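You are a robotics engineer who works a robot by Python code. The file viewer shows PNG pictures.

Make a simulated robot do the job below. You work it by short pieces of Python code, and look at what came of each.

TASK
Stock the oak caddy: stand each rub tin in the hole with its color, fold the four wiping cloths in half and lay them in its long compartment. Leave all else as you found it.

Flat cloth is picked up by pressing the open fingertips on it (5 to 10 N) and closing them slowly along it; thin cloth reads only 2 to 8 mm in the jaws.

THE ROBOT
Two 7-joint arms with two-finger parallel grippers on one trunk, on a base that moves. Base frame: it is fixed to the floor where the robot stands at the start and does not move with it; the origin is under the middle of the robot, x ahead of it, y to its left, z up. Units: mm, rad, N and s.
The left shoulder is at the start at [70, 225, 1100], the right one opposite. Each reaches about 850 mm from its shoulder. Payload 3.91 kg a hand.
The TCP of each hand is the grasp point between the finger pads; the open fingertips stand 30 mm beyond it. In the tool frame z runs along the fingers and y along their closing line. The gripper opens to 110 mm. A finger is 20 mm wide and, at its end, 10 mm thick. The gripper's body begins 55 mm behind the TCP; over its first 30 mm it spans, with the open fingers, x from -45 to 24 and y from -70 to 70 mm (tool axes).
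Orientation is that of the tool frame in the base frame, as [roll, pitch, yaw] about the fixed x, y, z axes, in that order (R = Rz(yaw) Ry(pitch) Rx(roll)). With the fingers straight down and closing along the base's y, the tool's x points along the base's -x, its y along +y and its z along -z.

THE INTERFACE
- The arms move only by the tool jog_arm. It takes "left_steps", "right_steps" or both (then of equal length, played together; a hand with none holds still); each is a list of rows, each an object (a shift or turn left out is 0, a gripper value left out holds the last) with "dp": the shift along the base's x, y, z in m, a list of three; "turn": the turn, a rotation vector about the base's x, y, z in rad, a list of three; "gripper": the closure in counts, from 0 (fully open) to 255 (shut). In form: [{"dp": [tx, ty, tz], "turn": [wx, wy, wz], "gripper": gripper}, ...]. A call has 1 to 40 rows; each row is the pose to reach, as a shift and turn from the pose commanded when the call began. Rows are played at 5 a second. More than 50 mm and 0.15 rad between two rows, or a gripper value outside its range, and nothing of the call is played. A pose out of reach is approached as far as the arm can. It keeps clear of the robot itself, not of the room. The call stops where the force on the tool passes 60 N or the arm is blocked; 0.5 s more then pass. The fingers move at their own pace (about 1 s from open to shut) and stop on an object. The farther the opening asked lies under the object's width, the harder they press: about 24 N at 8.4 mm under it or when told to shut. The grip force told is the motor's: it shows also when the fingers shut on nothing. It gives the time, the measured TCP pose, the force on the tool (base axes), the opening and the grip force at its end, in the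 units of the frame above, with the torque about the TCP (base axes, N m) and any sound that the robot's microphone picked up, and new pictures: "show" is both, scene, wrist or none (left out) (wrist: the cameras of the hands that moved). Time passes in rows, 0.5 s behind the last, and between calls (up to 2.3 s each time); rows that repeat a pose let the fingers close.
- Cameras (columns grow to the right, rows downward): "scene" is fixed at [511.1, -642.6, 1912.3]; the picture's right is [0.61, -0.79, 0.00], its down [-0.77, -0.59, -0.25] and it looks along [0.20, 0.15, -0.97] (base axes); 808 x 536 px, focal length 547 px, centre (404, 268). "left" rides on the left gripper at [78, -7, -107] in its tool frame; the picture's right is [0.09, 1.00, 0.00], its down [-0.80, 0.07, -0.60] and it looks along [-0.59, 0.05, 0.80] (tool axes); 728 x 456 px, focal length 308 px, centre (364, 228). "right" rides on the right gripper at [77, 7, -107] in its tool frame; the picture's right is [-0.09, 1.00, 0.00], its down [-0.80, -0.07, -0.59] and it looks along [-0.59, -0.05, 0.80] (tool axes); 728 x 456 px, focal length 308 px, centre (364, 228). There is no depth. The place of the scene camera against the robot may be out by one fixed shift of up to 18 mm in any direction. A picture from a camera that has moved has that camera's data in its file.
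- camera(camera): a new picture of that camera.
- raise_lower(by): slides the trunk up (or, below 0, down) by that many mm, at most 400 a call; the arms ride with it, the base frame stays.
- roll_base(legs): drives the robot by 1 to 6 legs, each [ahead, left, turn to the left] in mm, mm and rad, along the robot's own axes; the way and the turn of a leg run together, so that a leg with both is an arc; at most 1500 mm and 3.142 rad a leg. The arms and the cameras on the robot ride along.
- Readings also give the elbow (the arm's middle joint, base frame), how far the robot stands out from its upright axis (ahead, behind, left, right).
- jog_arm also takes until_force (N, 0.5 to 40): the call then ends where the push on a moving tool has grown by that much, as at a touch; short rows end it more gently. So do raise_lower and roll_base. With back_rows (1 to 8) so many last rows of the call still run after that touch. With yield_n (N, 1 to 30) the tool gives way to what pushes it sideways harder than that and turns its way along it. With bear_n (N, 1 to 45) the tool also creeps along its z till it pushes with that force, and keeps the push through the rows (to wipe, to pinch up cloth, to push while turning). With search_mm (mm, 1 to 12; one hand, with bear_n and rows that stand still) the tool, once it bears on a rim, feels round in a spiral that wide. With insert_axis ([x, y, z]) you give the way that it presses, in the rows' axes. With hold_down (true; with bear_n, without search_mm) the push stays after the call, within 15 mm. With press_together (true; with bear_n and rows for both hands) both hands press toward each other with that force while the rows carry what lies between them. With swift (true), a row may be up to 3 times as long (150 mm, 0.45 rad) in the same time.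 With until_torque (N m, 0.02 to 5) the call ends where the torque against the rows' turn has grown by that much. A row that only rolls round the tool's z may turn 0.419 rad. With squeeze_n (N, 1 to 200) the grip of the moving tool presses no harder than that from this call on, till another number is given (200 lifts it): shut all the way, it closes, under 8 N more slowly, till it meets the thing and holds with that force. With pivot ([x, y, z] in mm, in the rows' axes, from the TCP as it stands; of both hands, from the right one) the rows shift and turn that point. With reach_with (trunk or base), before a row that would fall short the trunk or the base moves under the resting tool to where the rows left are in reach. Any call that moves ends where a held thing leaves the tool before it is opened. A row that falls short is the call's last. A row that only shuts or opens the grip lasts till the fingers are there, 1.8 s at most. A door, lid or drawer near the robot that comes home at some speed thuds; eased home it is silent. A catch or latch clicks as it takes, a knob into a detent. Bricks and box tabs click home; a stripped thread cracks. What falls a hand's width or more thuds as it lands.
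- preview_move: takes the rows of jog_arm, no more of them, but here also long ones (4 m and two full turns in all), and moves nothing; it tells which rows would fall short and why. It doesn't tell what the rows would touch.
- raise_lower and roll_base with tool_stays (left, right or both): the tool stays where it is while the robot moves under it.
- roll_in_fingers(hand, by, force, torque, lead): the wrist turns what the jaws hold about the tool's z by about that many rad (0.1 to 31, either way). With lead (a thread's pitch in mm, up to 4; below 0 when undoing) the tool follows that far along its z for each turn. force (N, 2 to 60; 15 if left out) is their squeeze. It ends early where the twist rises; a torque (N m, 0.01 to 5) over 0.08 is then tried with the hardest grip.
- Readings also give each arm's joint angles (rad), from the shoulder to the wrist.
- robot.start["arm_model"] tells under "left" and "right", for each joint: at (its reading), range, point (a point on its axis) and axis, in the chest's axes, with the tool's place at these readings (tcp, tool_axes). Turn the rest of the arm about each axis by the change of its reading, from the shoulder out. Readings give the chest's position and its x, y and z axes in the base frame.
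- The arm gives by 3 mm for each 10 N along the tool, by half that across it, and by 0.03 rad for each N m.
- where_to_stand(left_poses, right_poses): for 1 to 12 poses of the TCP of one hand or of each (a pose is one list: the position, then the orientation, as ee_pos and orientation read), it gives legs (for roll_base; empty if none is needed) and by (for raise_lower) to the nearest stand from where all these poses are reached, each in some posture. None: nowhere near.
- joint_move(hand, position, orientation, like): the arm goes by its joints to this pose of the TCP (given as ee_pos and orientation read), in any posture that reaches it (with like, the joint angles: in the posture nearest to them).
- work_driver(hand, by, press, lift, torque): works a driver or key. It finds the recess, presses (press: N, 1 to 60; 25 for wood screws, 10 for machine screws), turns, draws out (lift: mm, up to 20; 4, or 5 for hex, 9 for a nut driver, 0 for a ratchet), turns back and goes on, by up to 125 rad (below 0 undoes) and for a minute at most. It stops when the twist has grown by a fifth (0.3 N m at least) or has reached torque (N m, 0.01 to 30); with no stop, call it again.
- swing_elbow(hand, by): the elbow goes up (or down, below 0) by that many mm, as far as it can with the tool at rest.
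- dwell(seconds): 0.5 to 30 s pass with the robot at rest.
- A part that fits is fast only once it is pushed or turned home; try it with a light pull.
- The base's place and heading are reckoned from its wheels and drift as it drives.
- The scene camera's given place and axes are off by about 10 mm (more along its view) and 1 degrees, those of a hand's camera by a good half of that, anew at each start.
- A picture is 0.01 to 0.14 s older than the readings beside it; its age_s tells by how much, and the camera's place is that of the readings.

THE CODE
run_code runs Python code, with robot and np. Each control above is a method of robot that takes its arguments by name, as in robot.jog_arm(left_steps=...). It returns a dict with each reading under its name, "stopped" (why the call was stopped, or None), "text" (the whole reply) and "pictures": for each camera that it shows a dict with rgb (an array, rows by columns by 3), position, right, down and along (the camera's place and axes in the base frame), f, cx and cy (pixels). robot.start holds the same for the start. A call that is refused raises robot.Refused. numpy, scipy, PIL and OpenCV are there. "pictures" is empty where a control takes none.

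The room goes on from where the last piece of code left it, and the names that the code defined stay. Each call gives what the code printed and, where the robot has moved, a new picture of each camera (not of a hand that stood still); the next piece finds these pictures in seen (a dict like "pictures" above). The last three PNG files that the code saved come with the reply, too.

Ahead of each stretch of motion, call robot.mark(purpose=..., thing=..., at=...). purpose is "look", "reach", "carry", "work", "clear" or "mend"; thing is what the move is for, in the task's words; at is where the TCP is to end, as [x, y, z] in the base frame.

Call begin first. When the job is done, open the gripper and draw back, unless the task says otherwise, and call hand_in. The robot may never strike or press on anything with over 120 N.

Request:
begin()

```text
The code runs in /workdir/runs/start0.
t: 0.0
left_ee_pos: [436.6, -79.4, 1058.5]
left_orientation: [3.14, -0.002, 3.14]
left_contact_force: [0.0, 0.0, 0.0]
left_wrist_torque: [0.0, 0.0, 0.0]
left_opening: 110.0
left_gripper_force: 0.1
left_joint angles: [2.749, -0.171, -2.321, 1.557, -0.445, 1.154, -2.733]
left_elbow: [195.0, 160.0, 1366.0]
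right_ee_pos: [404.3, -483.7, 1105.6]
right_orientation: [3.14, 0.0, 3.142]
right_contact_force: [0.0, 0.0, 0.0]
right_wrist_torque: [0.0, 0.0, 0.0]
right_opening: 110.0
right_gripper_force: 0.1
right_joint angles: [-0.089, 2.524, -0.009, 1.525, -1.464, 0.953, 1.625]
right_elbow: [112.0, -399.0, 1342.0]
trunk travel left (down, up): [-595.0, 345.0]
robot x, y, heading: [1.1, 4.7, 0.006]
stands out: [490.0, 260.0, 290.0, 550.0]
chest position: [3.6, -2.4, 1100.1]
chest axes: [[1.0, 0.0, -0.0032], [0.0, 1.0, 0.0022], [0.0032, -0.0022, 1.0]]
at 0 s; pictures: scene, right, left
```

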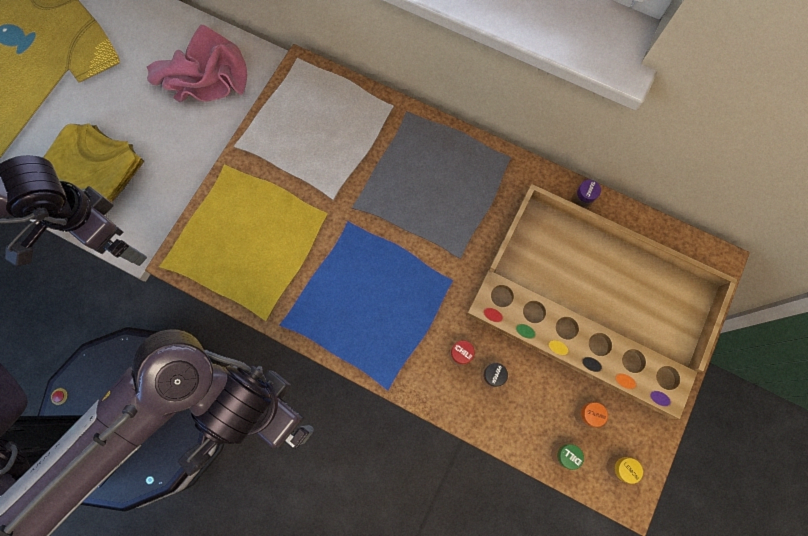

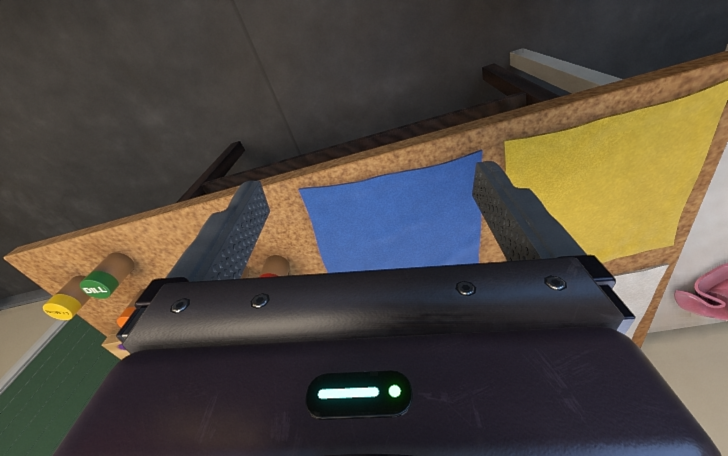

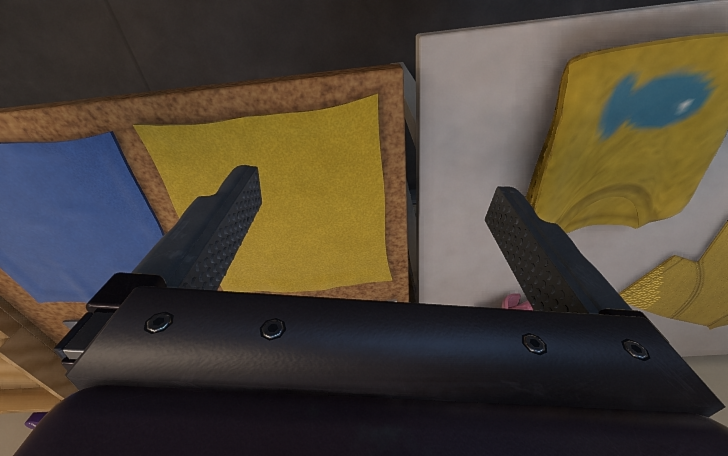

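```python
import numpy as np, cv2, json
from PIL import Image
s=robot.start
for k,v in s.items():
    if k not in('pictures','text'): print(k,v)
for c,p in s['pictures'].items():
    print(c,{k:v for k,v in p.items() if k!='rgb'})
    Image.fromarray(p['rgb']).save(f'start_{c}.png')
im=Image.fromarray(s['pictures']['scene']['rgb'])
im.crop((430,150,780,536)).resize((1400,1544),Image.LANCZOS).save('a.png')
im.crop((130,30,530,410)).resize((1400,1330),Image.LANCZOS).save('b.png')
print([m for m in dir(robot) if not m.startswith('_')])
```

```text
stopped None
t 0.0
left_ee_pos [436.6, -79.4, 1058.5]
left_orientation [3.14, -0.002, 3.14]
left_contact_force [0.0, 0.0, 0.0]
left_wrist_torque [0.0, 0.0, 0.0]
left_opening 110.0
left_gripper_force 0.1
left_joint angles [2.749, -0.171, -2.321, 1.557, -0.445, 1.154, -2.733]
left_elbow [195.0, 160.0, 1366.0]
right_ee_pos [404.3, -483.7, 1105.6]
right_orientation [3.14, 0.0, 3.142]
right_contact_force [0.0, 0.0, 0.0]
right_wrist_torque [0.0, 0.0, 0.0]
right_opening 110.0
right_gripper_force 0.1
right_joint angles [-0.089, 2.524, -0.009, 1.525, -1.464, 0.953, 1.625]
right_elbow [112.0, -399.0, 1342.0]
trunk travel left (down, up) [-595.0, 345.0]
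robot x, y, heading [1.1, 4.7, 0.006]
stands out [490.0, 260.0, 290.0, 550.0]
chest position [3.6, -2.4, 1100.1]
chest axes [[1.0, 0.0, -0.0032], [0.0, 1.0, 0.0022], [0.0032, -0.0022, 1.0]]
arm_model {'left': {'at': [2.74837, -0.17052, -2.32129, 1.55736, -0.44436, 1.15349, -2.73371], 'range': [[-1.15192, 2.96706], [-0.40143, 2.56563], [-2.56563, 2.56563], [0.03491, 2.51327], [-1.46608, 1.46608], [-2.00713, 2.00713], [-3.00197, 3.00197]], 'point': [[66.4, 157.4, 0.1], [66.4, 227.4, -0.1], [100.2, 212.3, 82.0], [190.5, 162.7, 266.0], [365.6, -46.7, 181.7], [428.7, -74.1, 151.7], [429.0, -74.3, 96.7]], 'axis': [[0.0, -1.0, 0.0022], [-0.9249, 0.0008, 0.3802], [-0.3747, 0.1677, -0.9119], [0.7205, 0.6717, -0.1725], [-0.3668, 0.1581, -0.9168], [0.3975, 0.9176, -0.0008], [-0.0055, 0.0033, 1.0]], 'slides': [False, False, False, False, False, False, False], 'tcp': [429.7, -74.7, -38.3], 'tool_axes': [[-1.0, 0.0009, -0.0055], [0.0009, 1.0, -0.0032], [0.0055, -0.0033, -1.0]]}, 'right': {'at': [-0.08988, 2.52392, -0.00942, 1.52612, -1.46381, 0.9526, 1.62525], 'range': [[-1.15192, 2.96706], [-0.40143, 2.56563], [-2.56563, 2.56563], [0.03491, 2.51327], [-1.46608, 1.46608], [-2.00713, 2.00713], [-3.00197, 3.00197]], 'point': [[66.4, -152.6, 0.7], [66.4, -222.6, 0.9], [72.8, -274.5, 74.1], [107.5, -395.9, 243.1], [392.4, -417.1, 243.6], [396.0, -478.2, 200.3], [396.3, -478.4, 145.3]], 'axis': [[0.0, -1.0, 0.0022], [-0.9962, 0.0002, 0.0865], [0.0706, -0.5773, 0.8135], [0.0595, 0.8165, 0.5743], [0.026, -0.5764, 0.8168], [0.9985, 0.0536, 0.0061], [0.0063, -0.0029, -1.0]], 'slides': [False, False, False, False, False, False, False], 'tcp': [397.2, -478.8, 10.3], 'tool_axes': [[-1.0, 0.0009, -0.0063], [0.0009, 1.0, -0.0029], [0.0063, -0.0029, -1.0]]}}
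scene {'position': array([ 511.1, -642.6, 1912.3]), 'right': array([ 0.6111, -0.7916,  0.    ]), 'down': array([-0.7668, -0.592 , -0.248 ]), 'along': array([ 0.1963,  0.1516, -0.9687]), 'f': 546.6, 'cx': 404.0, 'cy': 268.0, 'age_s': 0.029}
right {'position': array([ 327.4, -477.6, 1213.1]), 'right': array([8.770e-02, 9.961e-01, 8.000e-04]), 'down': array([ 0.8012, -0.071 ,  0.5942]), 'along': array([ 0.592 , -0.0514, -0.8043]), 'f': 308.5, 'cx': 364.0, 'cy': 228.0, 'age_s': 0.025}
left {'position': array([ 358.7,  -85.8, 1166.2]), 'right': array([-8.820e-02,  9.961e-01,  7.000e-04]), 'down': array([0.8016, 0.0706, 0.5937]), 'along': array([ 0.5912,  0.0528, -0.8047]), 'f': 308.5, 'cx': 364.0, 'cy': 228.0, 'age_s': 0.023}
['Refused', 'start']
at 0 s; pictures: start_left.png, a.png, b.png
```

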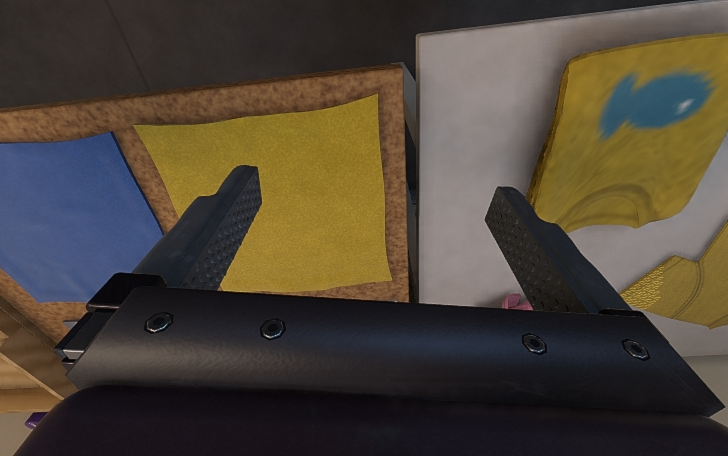

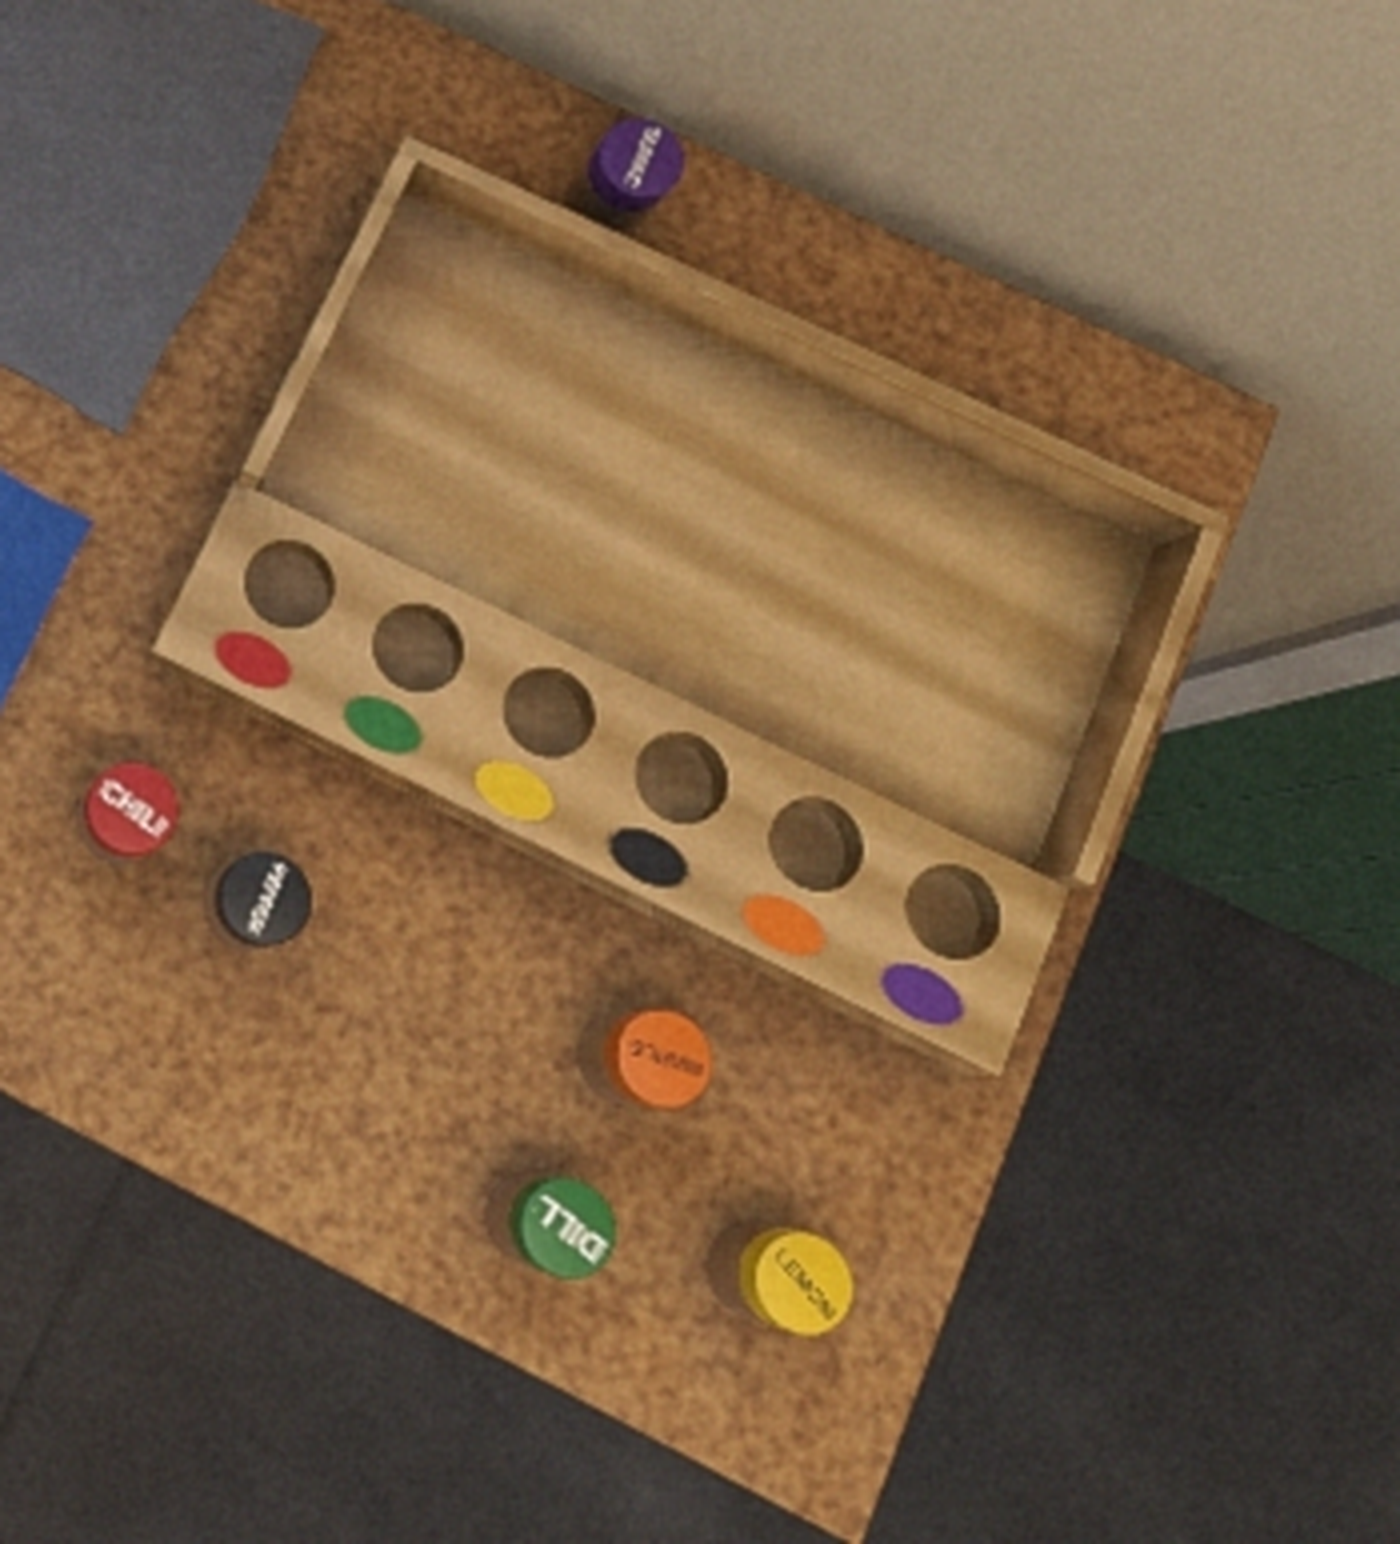

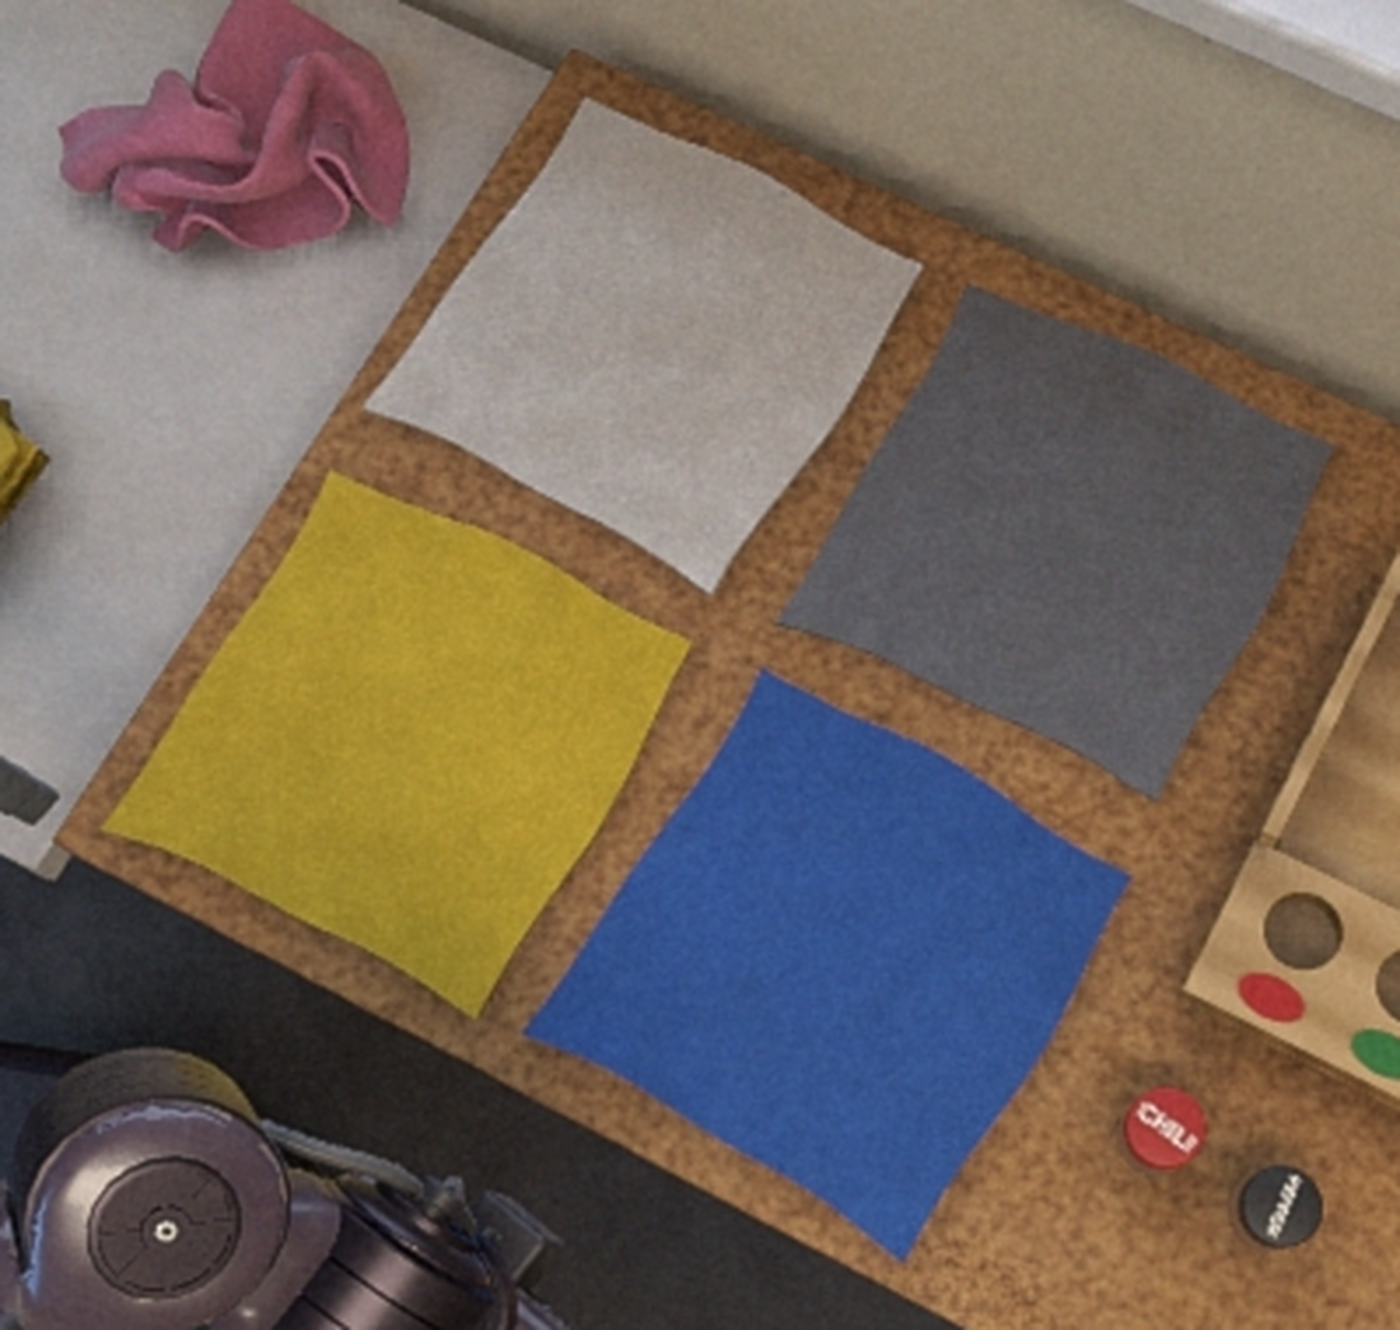

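```python
P0=s['pictures']
def ray(p,uv):
    d=np.array(p['along'])+np.array(p['right'])*(uv[0]-p['cx'])/p['f']+np.array(p['down'])*(uv[1]-p['cy'])/p['f']
    return np.array(p['position'],float),d/np.linalg.norm(d)
def onz(p,uv,z):
    o,d=ray(p,uv); return o+d*(z-o[2])/d[2]
def proj(p,X):
    v=np.array(X,float)-p['position']; z=v@p['along']
    return np.array([p['cx']+p['f']*(v@p['right'])/z,p['cy']+p['f']*(v@p['down'])/z])
def tri(obs):
    A=np.zeros((3,3));b=np.zeros(3)
    rs=[ray(p,uv) for p,uv in obs]
    for o,d in rs:
        M=np.eye(3)-np.outer(d,d);A+=M;b+=M@o
    X=np.linalg.solve(A,b)
    return X,[float(np.linalg.norm(np.cross(X-o,d))) for o,d in rs]
np.set_printoptions(precision=1,suppress=True,linewidth=150)
B=lambda u,v:(130+u/3.5-0.5,30+v/3.5-0.5)
Aa=lambda u,v:(430+u/4-.5,150+v/4-.5)
S,L,R=P0['scene'],P0['left'],P0['right']
print('Y near right',tri([(S,B(479,1017)),(L,(134,125)),(R,(505,141))]))
print('Y near right LR',tri([(L,(134,125)),(R,(505,141))]))
print('Y near left',tri([(S,B(104,828)),(L,(378,95))]))
print('Y far left',tri([(S,B(331,472)),(L,(391,281)),(R,(675,245))]))
print('Y far left LR',tri([(L,(391,281)),(R,(675,245))]))
print('B near left',tri([(S,B(524,1032)),(L,(112,131)),(R,(482,151))]))
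print('B near left LR',tri([(L,(112,131)),(R,(482,151))]))
print('B near right',tri([(S,B(905,1263)),(R,(300,188))]))
print('table near right',tri([(S,(645,535.5)),(R,(4,258))]))
print('table near left',tri([(S,B(57,838)),(L,(403,64))]))
print('dill',tri([(S,Aa(567,1229)),(R,(95,290))]))
print('lemon',tri([(S,Aa(803,1283)),(R,(58,310))]))
def zoom(p,box,k,name):
    im=Image.fromarray(p['rgb']).crop(box); im.resize((im.width*k,im.height*k),Image.LANCZOS).save(name)
zoom(R,(0,200,320,380),4,'a.png')
zoom(L,(0,280,180,456),5,'b.png')
```

```text
Y near right (array([ 481.7, -319.1,  841.1]), [6.499050974235678, 3.7758595155340426, 3.5482567264430194])
Y near right LR (array([ 483.4, -315.7,  842.4]), [0.9092144237503172, 0.909214423750384])
Y near left (array([431.7, -67.2, 823.6]), [5.7936038851234155, 5.793603885123511])
Y far left (array([676.4, -25. , 846. ]), [9.664393898233834, 10.539731114366313, 3.098512649341203])
Y far left LR (array([682.6, -17. , 843.1]), [5.396222361192081, 5.396222361192135])
B near left (array([ 491.3, -345.2,  840.8]), [6.472957986712507, 3.288889010433975, 3.6568304292982328])
B near left LR (array([ 493.4, -342.1,  841.6]), [0.07266565602757909, 0.07266565602759702])
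B near right (array([ 522.8, -590.9,  837.6]), [8.72070138448827, 8.720701384487983])
table near right (array([  612.5, -1121.3,   824.8]), [13.101027290435022, 13.101027290434898])
table near left (array([406.1, -41.5, 804.5]), [2.5530066516834005, 2.5530066516833076])
dill (array([ 634.1, -920.1,  894.5]), [11.22313284807135, 11.223132848071302])
lemon (array([  679.7, -1016.8,   888.6]), [11.284737359849526, 11.284737359849489])
at 0 s; pictures: a.png, b.png
```

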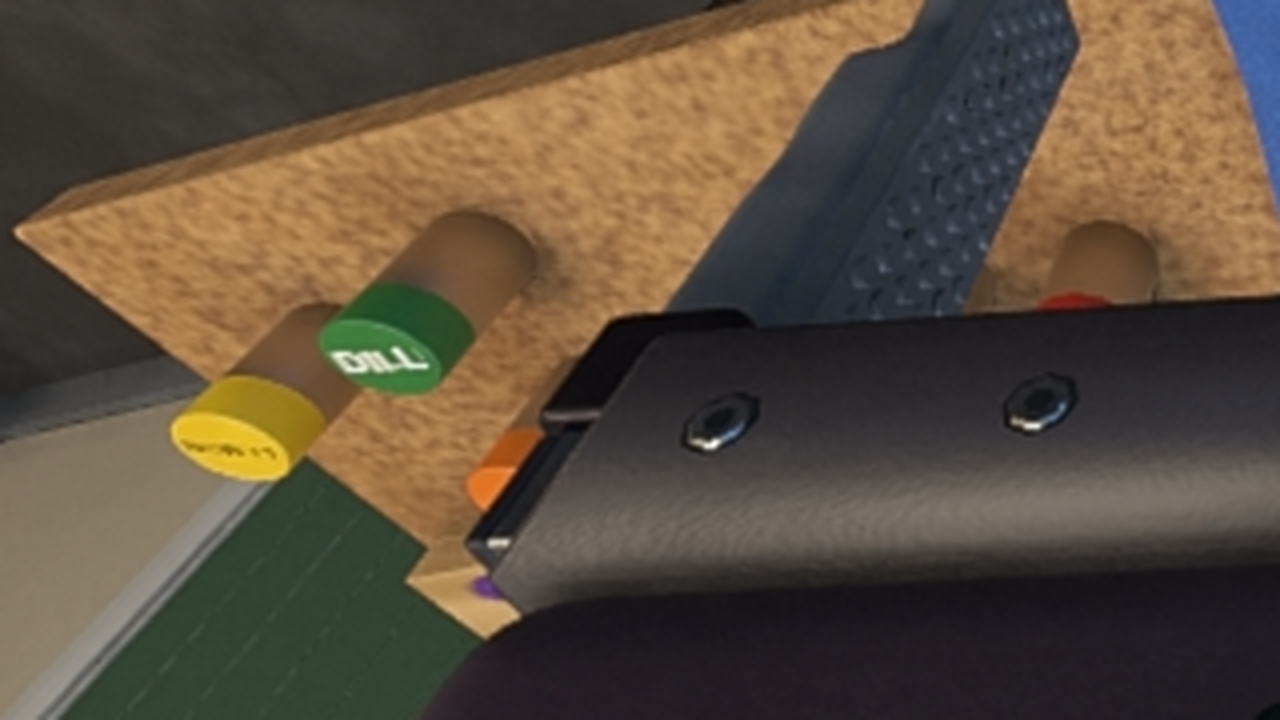

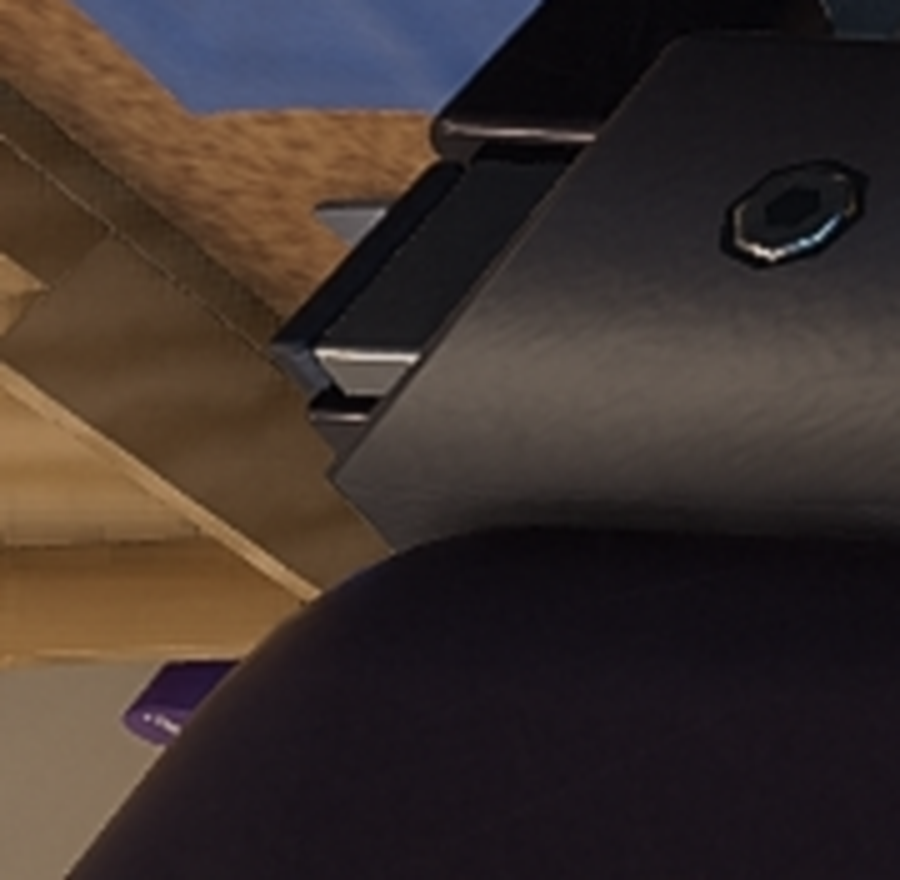

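```python
from PIL import ImageDraw
def tiles(items,name,r=14,k=9,cols=5):
    n=len(items);rows=(n+cols-1)//cols;w=2*r*k
    out=Image.new('RGB',(cols*(w+4),rows*(w+4)))
    for i,(p,uv,lab) in enumerate(items):
        M=np.array([[1/k,0,uv[0]-r+0.5/k],[0,1/k,uv[1]-r+0.5/k]])
        t=cv2.warpAffine(p['rgb'],M,(w,w),flags=cv2.INTER_CUBIC|cv2.WARP_INVERSE_MAP)
        t=Image.fromarray(t);d=ImageDraw.Draw(t)
        c=w/2-.5
        for a,b in((5,20),(-5,-20)):
            d.line([c+a,c,c+b,c],fill=(255,0,255));d.line([c,c+a,c,c+b],fill=(255,0,255))
        d.text((3,3),f'{lab} {uv[0]:.1f},{uv[1]:.1f}',fill=(255,255,255))
        out.paste(t,((i%cols)*(w+4),(i//cols)*(w+4)))
    out.save(name)
obs={
'Ynr':{'S':B(479,1017),'L':(133.5,124.5),'R':(504.5,140.5)},
'Ynl':{'S':B(104,828),'L':(377.5,94.5)},
'Yfl':{'S':B(331,472),'L':(391,281),'R':(675,245)},
'Bnl':{'S':B(524,1032),'L':(112,131),'R':(482,150.5)},
'Bnr':{'S':B(905,1263),'R':(299.5,188)},
'Bfr':{'S':B(1131,877),'L':(38,302.5)},
'Gnr':{'S':B(1156,800),'L':(62,321)},
'Wnl':{'S':B(364,409),'R':(668,265)},
'Tnr':{'S':(645,536),'R':(3,257.5)},
'Tnl':{'S':B(57,838),'L':(403,66)},
'dill':{'S':Aa(567,1229),'R':(94.5,289)},
'lemon':{'S':Aa(803,1283),'R':(57,311)},
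'cadnr':{'S':Aa(1001,1075),'R':(101,344.5)},
}
cams={'S':S,'L':L,'R':R}
items=[(cams[c],uv,n+c) for n,o in obs.items() for c,uv in o.items()]
tiles(items,'a.png',cols=6)
```

```text
at 0 s; pictures: a.png
```

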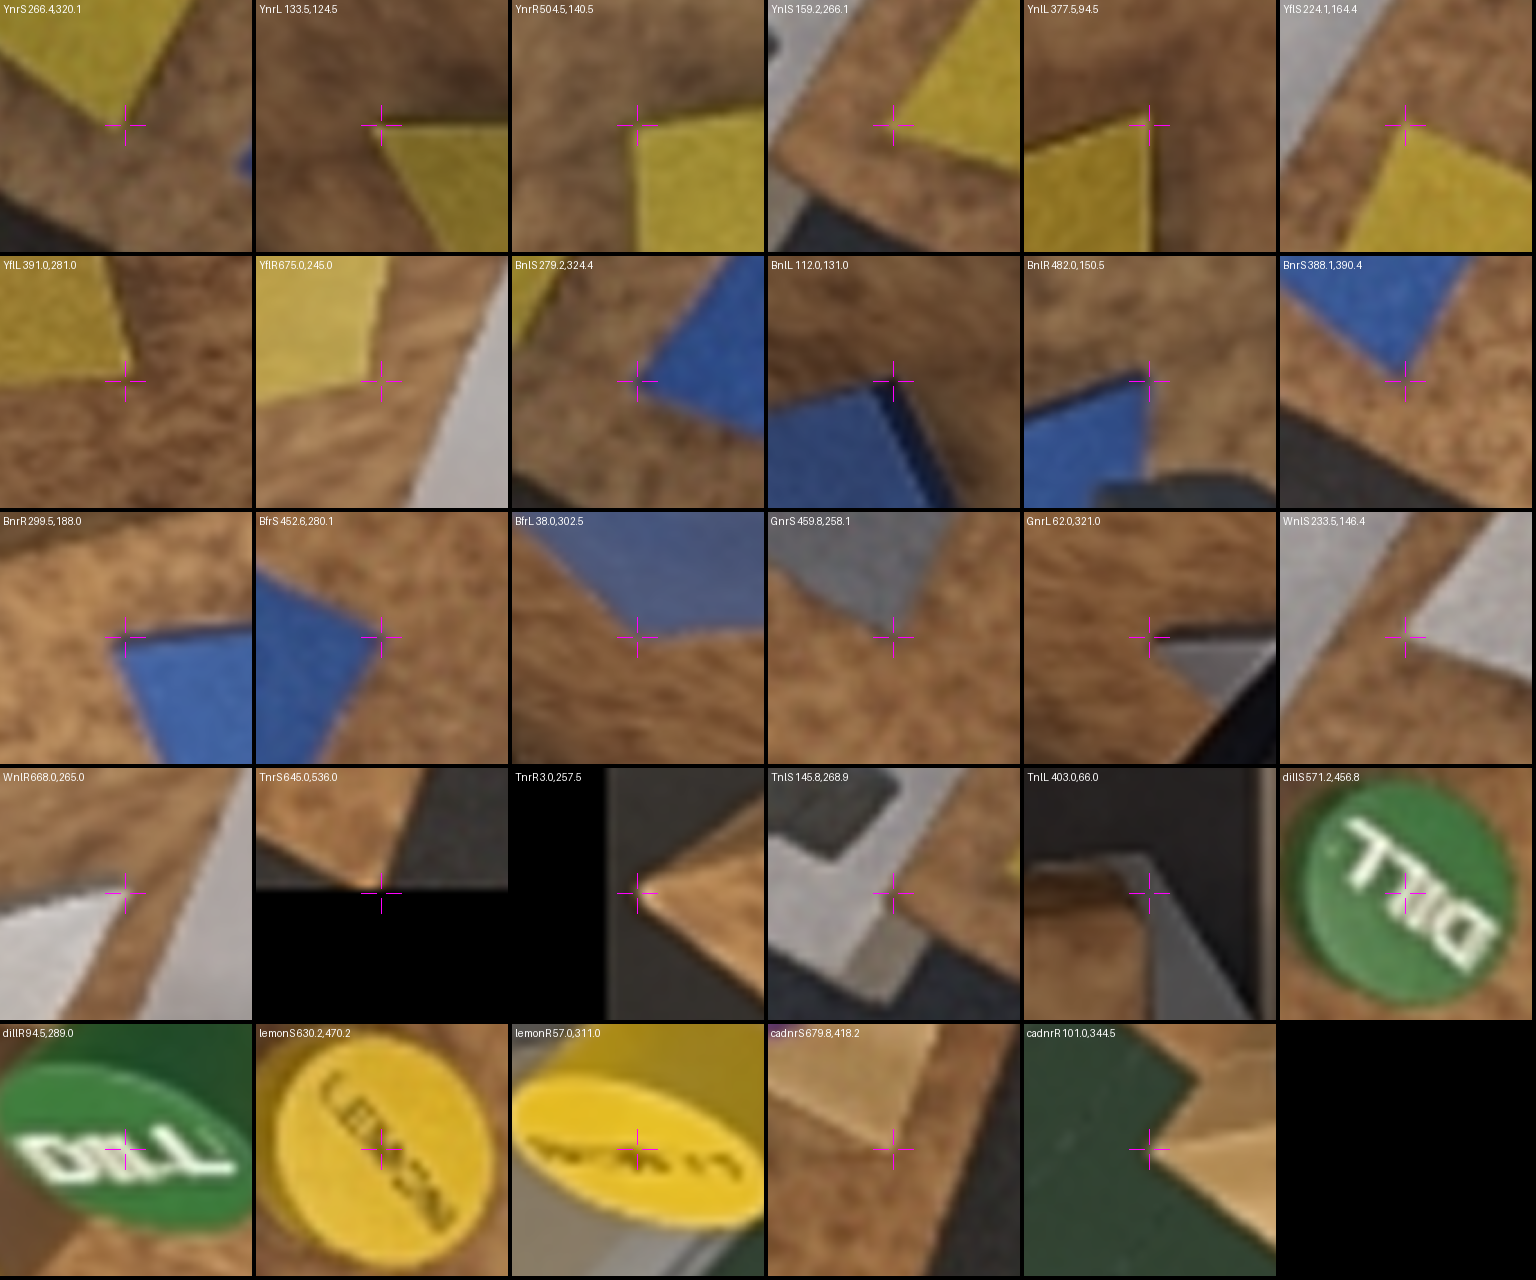

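```python
from scipy.optimize import least_squares
from scipy.spatial.transform import Rotation as Rot
def RofO(o): return Rot.from_euler('xyz',o).as_matrix()
obs={
'Ynr':{'S':(265.8,320.5),'L':(132.3,124.7),'R':(504.2,141)},
'Ynl':{'S':(158.8,266.5),'L':(377.5,93.5)},
'Yfl':{'S':(224.5,163.8),'L':(392,281),'R':(673.3,245)},
'Bnl':{'S':(279,324.8),'L':(110,131.3),'R':(482.3,150)},
'Bnr':{'S':(387.8,390.6),'R':(297.8,189)},
'Bfr':{'S':(453,279.8),'L':(38.3,303)},
'Gnr':{'S':(460,258.5),'L':(62,321.7)},
'Wnl':{'S':(233,146.4),'R':(668.5,264.3)},
'Tnr':{'S':(644.5,536.5),'R':(2.8,257.5)},
'Tnl':{'S':(145.8,268.9),'L':(402.5,67.8)},
'dill':{'S':(571.7,456.6),'R':(94.5,288.8)},
'lemon':{'S':(630.6,470.2),'R':(57.3,311)},
'cadnr':{'S':(680,418.4),'R':(101,344.5)},
}
def corr(p,dx,dr,Rt=None):
    # dx, dr in tool frame for hand cams (Rt), base frame for scene
    if Rt is None: Rt=np.eye(3)
    Q=Rot.from_rotvec(Rt@dr).as_matrix()
    q=dict(p);q['position']=np.array(p['position'])+Rt@dx
    for k in('right','down','along'): q[k]=Q@np.array(p[k])
    return q
RL=RofO(s['left_orientation']);RR=RofO(s['right_orientation'])
names=list(obs)
X0=np.array([tri([(cams[c],uv) for c,uv in obs[n].items()])[0] for n in names])
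def unpack(x):
    return {'S':corr(S,x[0:3],x[3:6]),'L':corr(L,x[6:9],x[9:12],RL),'R':corr(R,x[12:15],x[15:18],RR)},x[18],x[19:].reshape(-1,3)
def res(x):
    c,zt,X=unpack(x);r=[]
    r+=list(x[0:3]/11)+list(x[3:6]/0.012)+list(x[6:9]/3.5)+list(x[9:12]/0.007)+list(x[12:15]/3.5)+list(x[15:18]/0.007)
    for n,Xi in zip(names,X):
        for cn,uv in obs[n].items(): r+=list((proj(c[cn],Xi)-uv)/0.6)
        if n[0] in 'YBGW': r.append((Xi[2]-zt-2.5)/1)
        if n[0]=='T': r.append((Xi[2]-zt)/.5)
    r.append((X[names.index('dill')][2]-X[names.index('lemon')][2])/.5)
    return np.array(r)
x0=np.r_[np.zeros(18),838,X0.ravel()]
f=least_squares(res,x0,x_scale='jac')
C,zt,X=unpack(f.x)
cov=np.linalg.inv(f.jac.T@f.jac);sd=np.sqrt(np.diag(cov))
print(f.cost,zt,sd[18]);print(f.x[[0,1,2,6,7,8,12,13,14]],np.degrees(f.x[[3,4,5,9,10,11,15,16,17]]))
for i,n in enumerate(names): print(n,X[i],sd[19+3*i:22+3*i])
print(np.round(res(f.x)[18:],1))
```

```text
14.841890047146213 841.0727358627562 4.656648304880742
[ 8.8 -2.9 -1.4 -3.3 -1.9  7.2  4.2  2.2 -7.4] [ 0.7 -0.   0.7  0.2  0.5 -0.1  0.3 -0.1  0.1]
Ynr [ 481.7 -314.3  843.6] [3.2 2.7 4.6]
Ynl [429.3 -69.3 843.8] [3.1 3.6 4.8]
Yfl [677.6 -18.9 844.2] [4.8 4.3 4.7]
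Bnl [ 491.2 -340.   843.3] [3.2 2.7 4.6]
Bnr [ 526.4 -587.7  843.7] [3.7 3.9 4.7]
Bfr [ 776.8 -553.7  843.5] [5.6 4.2 4.8]
Gnr [ 820.6 -538.5  843.8] [6.  4.2 4.8]
Wnl [719.6  -5.2 843.7] [5.2 4.6 4.7]
Tnr [  613.2 -1105.7   841. ] [5.4 9.4 4.7]
Tnl [406.2 -48.9 840.9] [3.  3.7 4.7]
dill [ 636.9 -912.7  903.5] [4.9 7.  4.4]
lemon [  681.6 -1004.7   903.4] [5.5 8.1 4.4]
cadnr [  817.6 -1037.1   874.5] [6.8 8.8 5.1]
[ 0.2  0.   0.  -0.1  0.1  0.1  0.   0.6 -0.2  0.1 -0.2  0.2  0.5  0.2  0.7 -0.9 -0.3  0.7  0.6 -0.2  0.  -0.1  0.4  0.  -0.3 -0.2  0.2 -0.3 -0.1
 -0.3  0.2 -0.  -0.5 -0.2 -0.2 -0.1  0.1 -0.   0.1 -0.2  0.2  1.  -0.1  0.5 -0.4  0.1 -0.1 -0.7 -0.6 -0.1 -0.2 -1.9  0.8 -0.5  0.7 -0.4  0.   0.4
  0.2  0.2 -0.   0.4  0.2  0.2  0.   0.   0.   0.   0. ]
at 0 s; pictures: none, as the robot has not moved
```

```python
Sc=C['S']
for n,uv,z in [('Tfl',B(573,48),841),('Tfr',Aa(1278,408),841),('Tnl',(145.8,268.9),841),('Tnr',(644.5,536.5),841),
 ('cad nl',Aa(153,652),875),('cad nr',Aa(1001,1075),875),('cad ml',Aa(238,483),875),('cad mr',Aa(1067,880),875),
 ('cad fl',Aa(408,137),885),('cad fr',Aa(1228,517),885),('cad wl',Aa(243,472),885),('cad wr',Aa(1092,885),885),
 ('in fr',Aa(1157,545),848),('in nr',Aa(1040,858),848),('in fl',Aa(412,190),848),
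 ('h red',Aa(289,583),875),('h green',Aa(418,647),875),('h yel',Aa(549,712),875),('h black',Aa(682,777),875),('h or',Aa(816,843),875),('h pur',Aa(952,910),875),
 ('chili',Aa(133,808),903),('pepper',Aa(265,899),903),('maple',Aa(664,1059),903),('dill',Aa(568,1229),903),('lemon',Aa(803,1283),903),('sumac',Aa(641,157),903),
 ('sill r',(636,108),1100),('sill l',(385,0),1100)]:
    print(n,onz(Sc,uv,z))
cl={'Y':[(104,828),(479,1017),(691,641),(331,472)],'B':[(524,1032),(905,1263),(1131,877),(764,668)],'W':[(364,409),(711,595),(922,264),(586,98)],'G':[(777,623),(1156,800),(1335,446),(969,285)]}
for k,v in cl.items():
    Q=np.array([onz(Sc,B(*u),843.5) for u in v]);print(k,Q[:,:2].tolist().__repr__()[:0],Q[:,:2].ravel(),np.linalg.norm(Q-np.roll(Q,-1,0),axis=1))
a=onz(Sc,(145.8,268.9),841);b=onz(Sc,(644.5,536.5),841);print(np.degrees(np.arctan2(*(a-b)[[1,0]])))
def ortho(p,z,xr,yr,k=1.0):
    xs=np.arange(xr[1],xr[0],-1/k);ys=np.arange(yr[1],yr[0],-1/k)
    XX,YY=np.meshgrid(xs,ys,indexing='ij')
    V=np.stack([XX,YY,np.full_like(XX,z)],-1)-p['position'];d=V@p['along']
    u=p['cx']+p['f']*(V@p['right'])/d;v=p['cy']+p['f']*(V@p['down'])/d
    u[d<=0]=-10
    im=Image.fromarray(cv2.remap(p['rgb'],u.astype('f4'),v.astype('f4'),cv2.INTER_CUBIC));dr=ImageDraw.Draw(im)
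    st=100 if k<2 else 50
    for x in range(int(np.ceil(xr[0]/st)*st),int(xr[1]),st): dr.line([0,(xr[1]-x)*k,12,(xr[1]-x)*k],fill='white');dr.text((14,(xr[1]-x)*k-5),str(x))
    for y in range(int(np.ceil(yr[0]/st)*st),int(yr[1]),st): dr.line([(yr[1]-y)*k,0,(yr[1]-y)*k,12],fill='white');dr.text(((yr[1]-y)*k-10,14),str(y))
    return im
ortho(Sc,843,(200,1300),(-1300,200)).save('a.png')
```

```text
Tfl [993.7  66.  841. ]
Tfr [1195.6 -989.   841. ]
Tnl [408.4 -50.  841. ]
Tnr [  612.6 -1106.3   841. ]
cad nl [ 734.9 -617.8  875. ]
cad nr [  817.5 -1036.5   875. ]
cad ml [ 827.7 -600.3  875. ]
cad mr [  911.9 -1014.9   875. ]
cad fl [1023.6 -561.5  885. ]
cad fr [1104.9 -983.2  885. ]
cad wl [ 830.7 -599.4  885. ]
cad wr [  913.3 -1021.5   885. ]
in fr [1091.8 -975.   848. ]
in nr [  923.1 -1009.1   848. ]
in fl [1018.7 -577.2  848. ]
h red [ 802.6 -649.1  875. ]
h green [ 815.4 -715.8  875. ]
h yel [ 828.2 -782.5  875. ]
h black [ 841.4 -848.8  875. ]
h or [ 854.3 -914.7  875. ]
h pur [ 867.1 -980.4  875. ]
chili [ 665.4 -654.6  903. ]
pepper [ 669.6 -726.   903. ]
maple [ 722.8 -905.7  903. ]
dill [ 636.9 -912.5  903. ]
lemon [  681.5 -1004.3   903. ]
sumac [1077.  -659.4  903. ]
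sill r [1135.7 -637.1 1100. ]
sill l [1045.4 -175.5 1100. ]
Y  [ 429.8  -68.6  482.8 -314.2  728.7 -261.8  676.   -17.8] [251.2 251.3 249.6 251.4]
B  [ 492.3 -339.9  526.6 -587.8  775.5 -553.8  742.5 -306.8] [250.3 251.1 249.2 252.4]
W  [ 719.5   -4.8  758.3 -252.2 1009.5 -212.6  969.7   33. ] [250.4 254.3 248.8 253.1]
G  [ 769.  -294.7  821.  -537.5 1067.5 -488.4 1016.1 -244.9] [248.3 251.3 248.8 252.1]
100.945305754416
at 0 s; pictures: a.png
```

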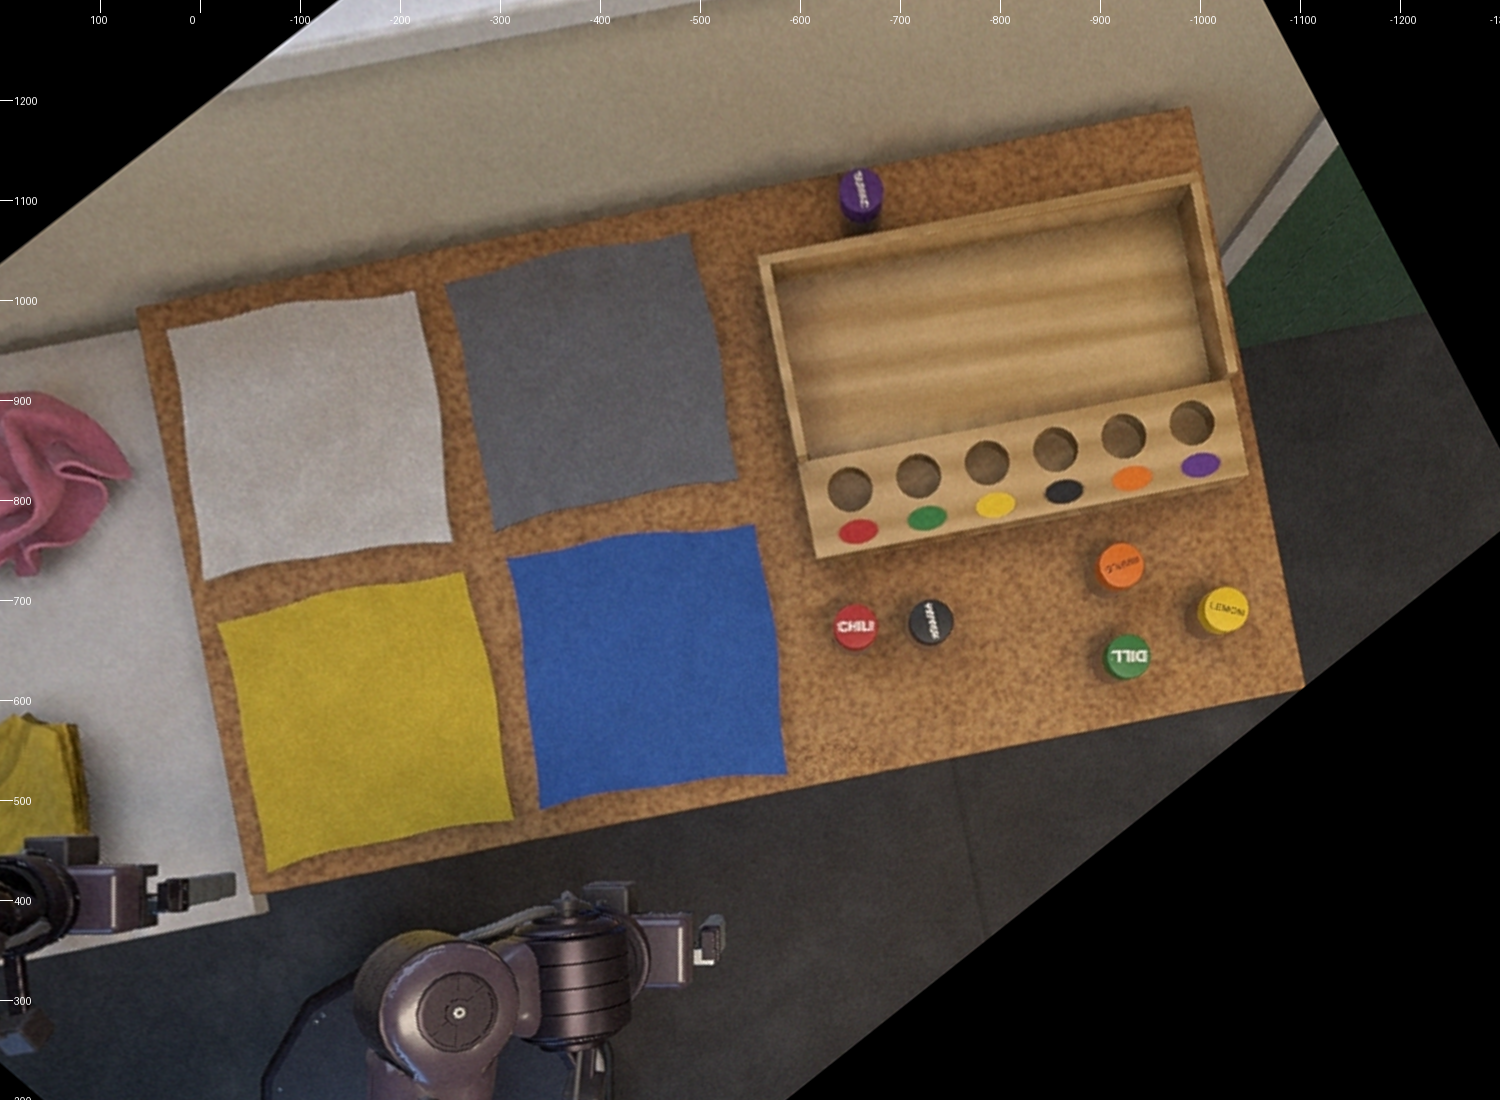

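```python
def zoomg(p,box,k,name,g=0.6):
    a=(255*(p['rgb']/255.)**g).astype('uint8')
    im=Image.fromarray(a).crop(box); im.resize((int(im.width*k),int(im.height*k)),Image.LANCZOS).save(name)
zoomg(R,(120,20,728,240),2.5,'a.png',0.5)
zoomg(S,(0,280,360,536),4,'b.png',0.55)
zoomg(S,(360,0,808,400),3,'c.png',1)
```

```text
at 0 s; pictures: a.png, b.png, c.png
```

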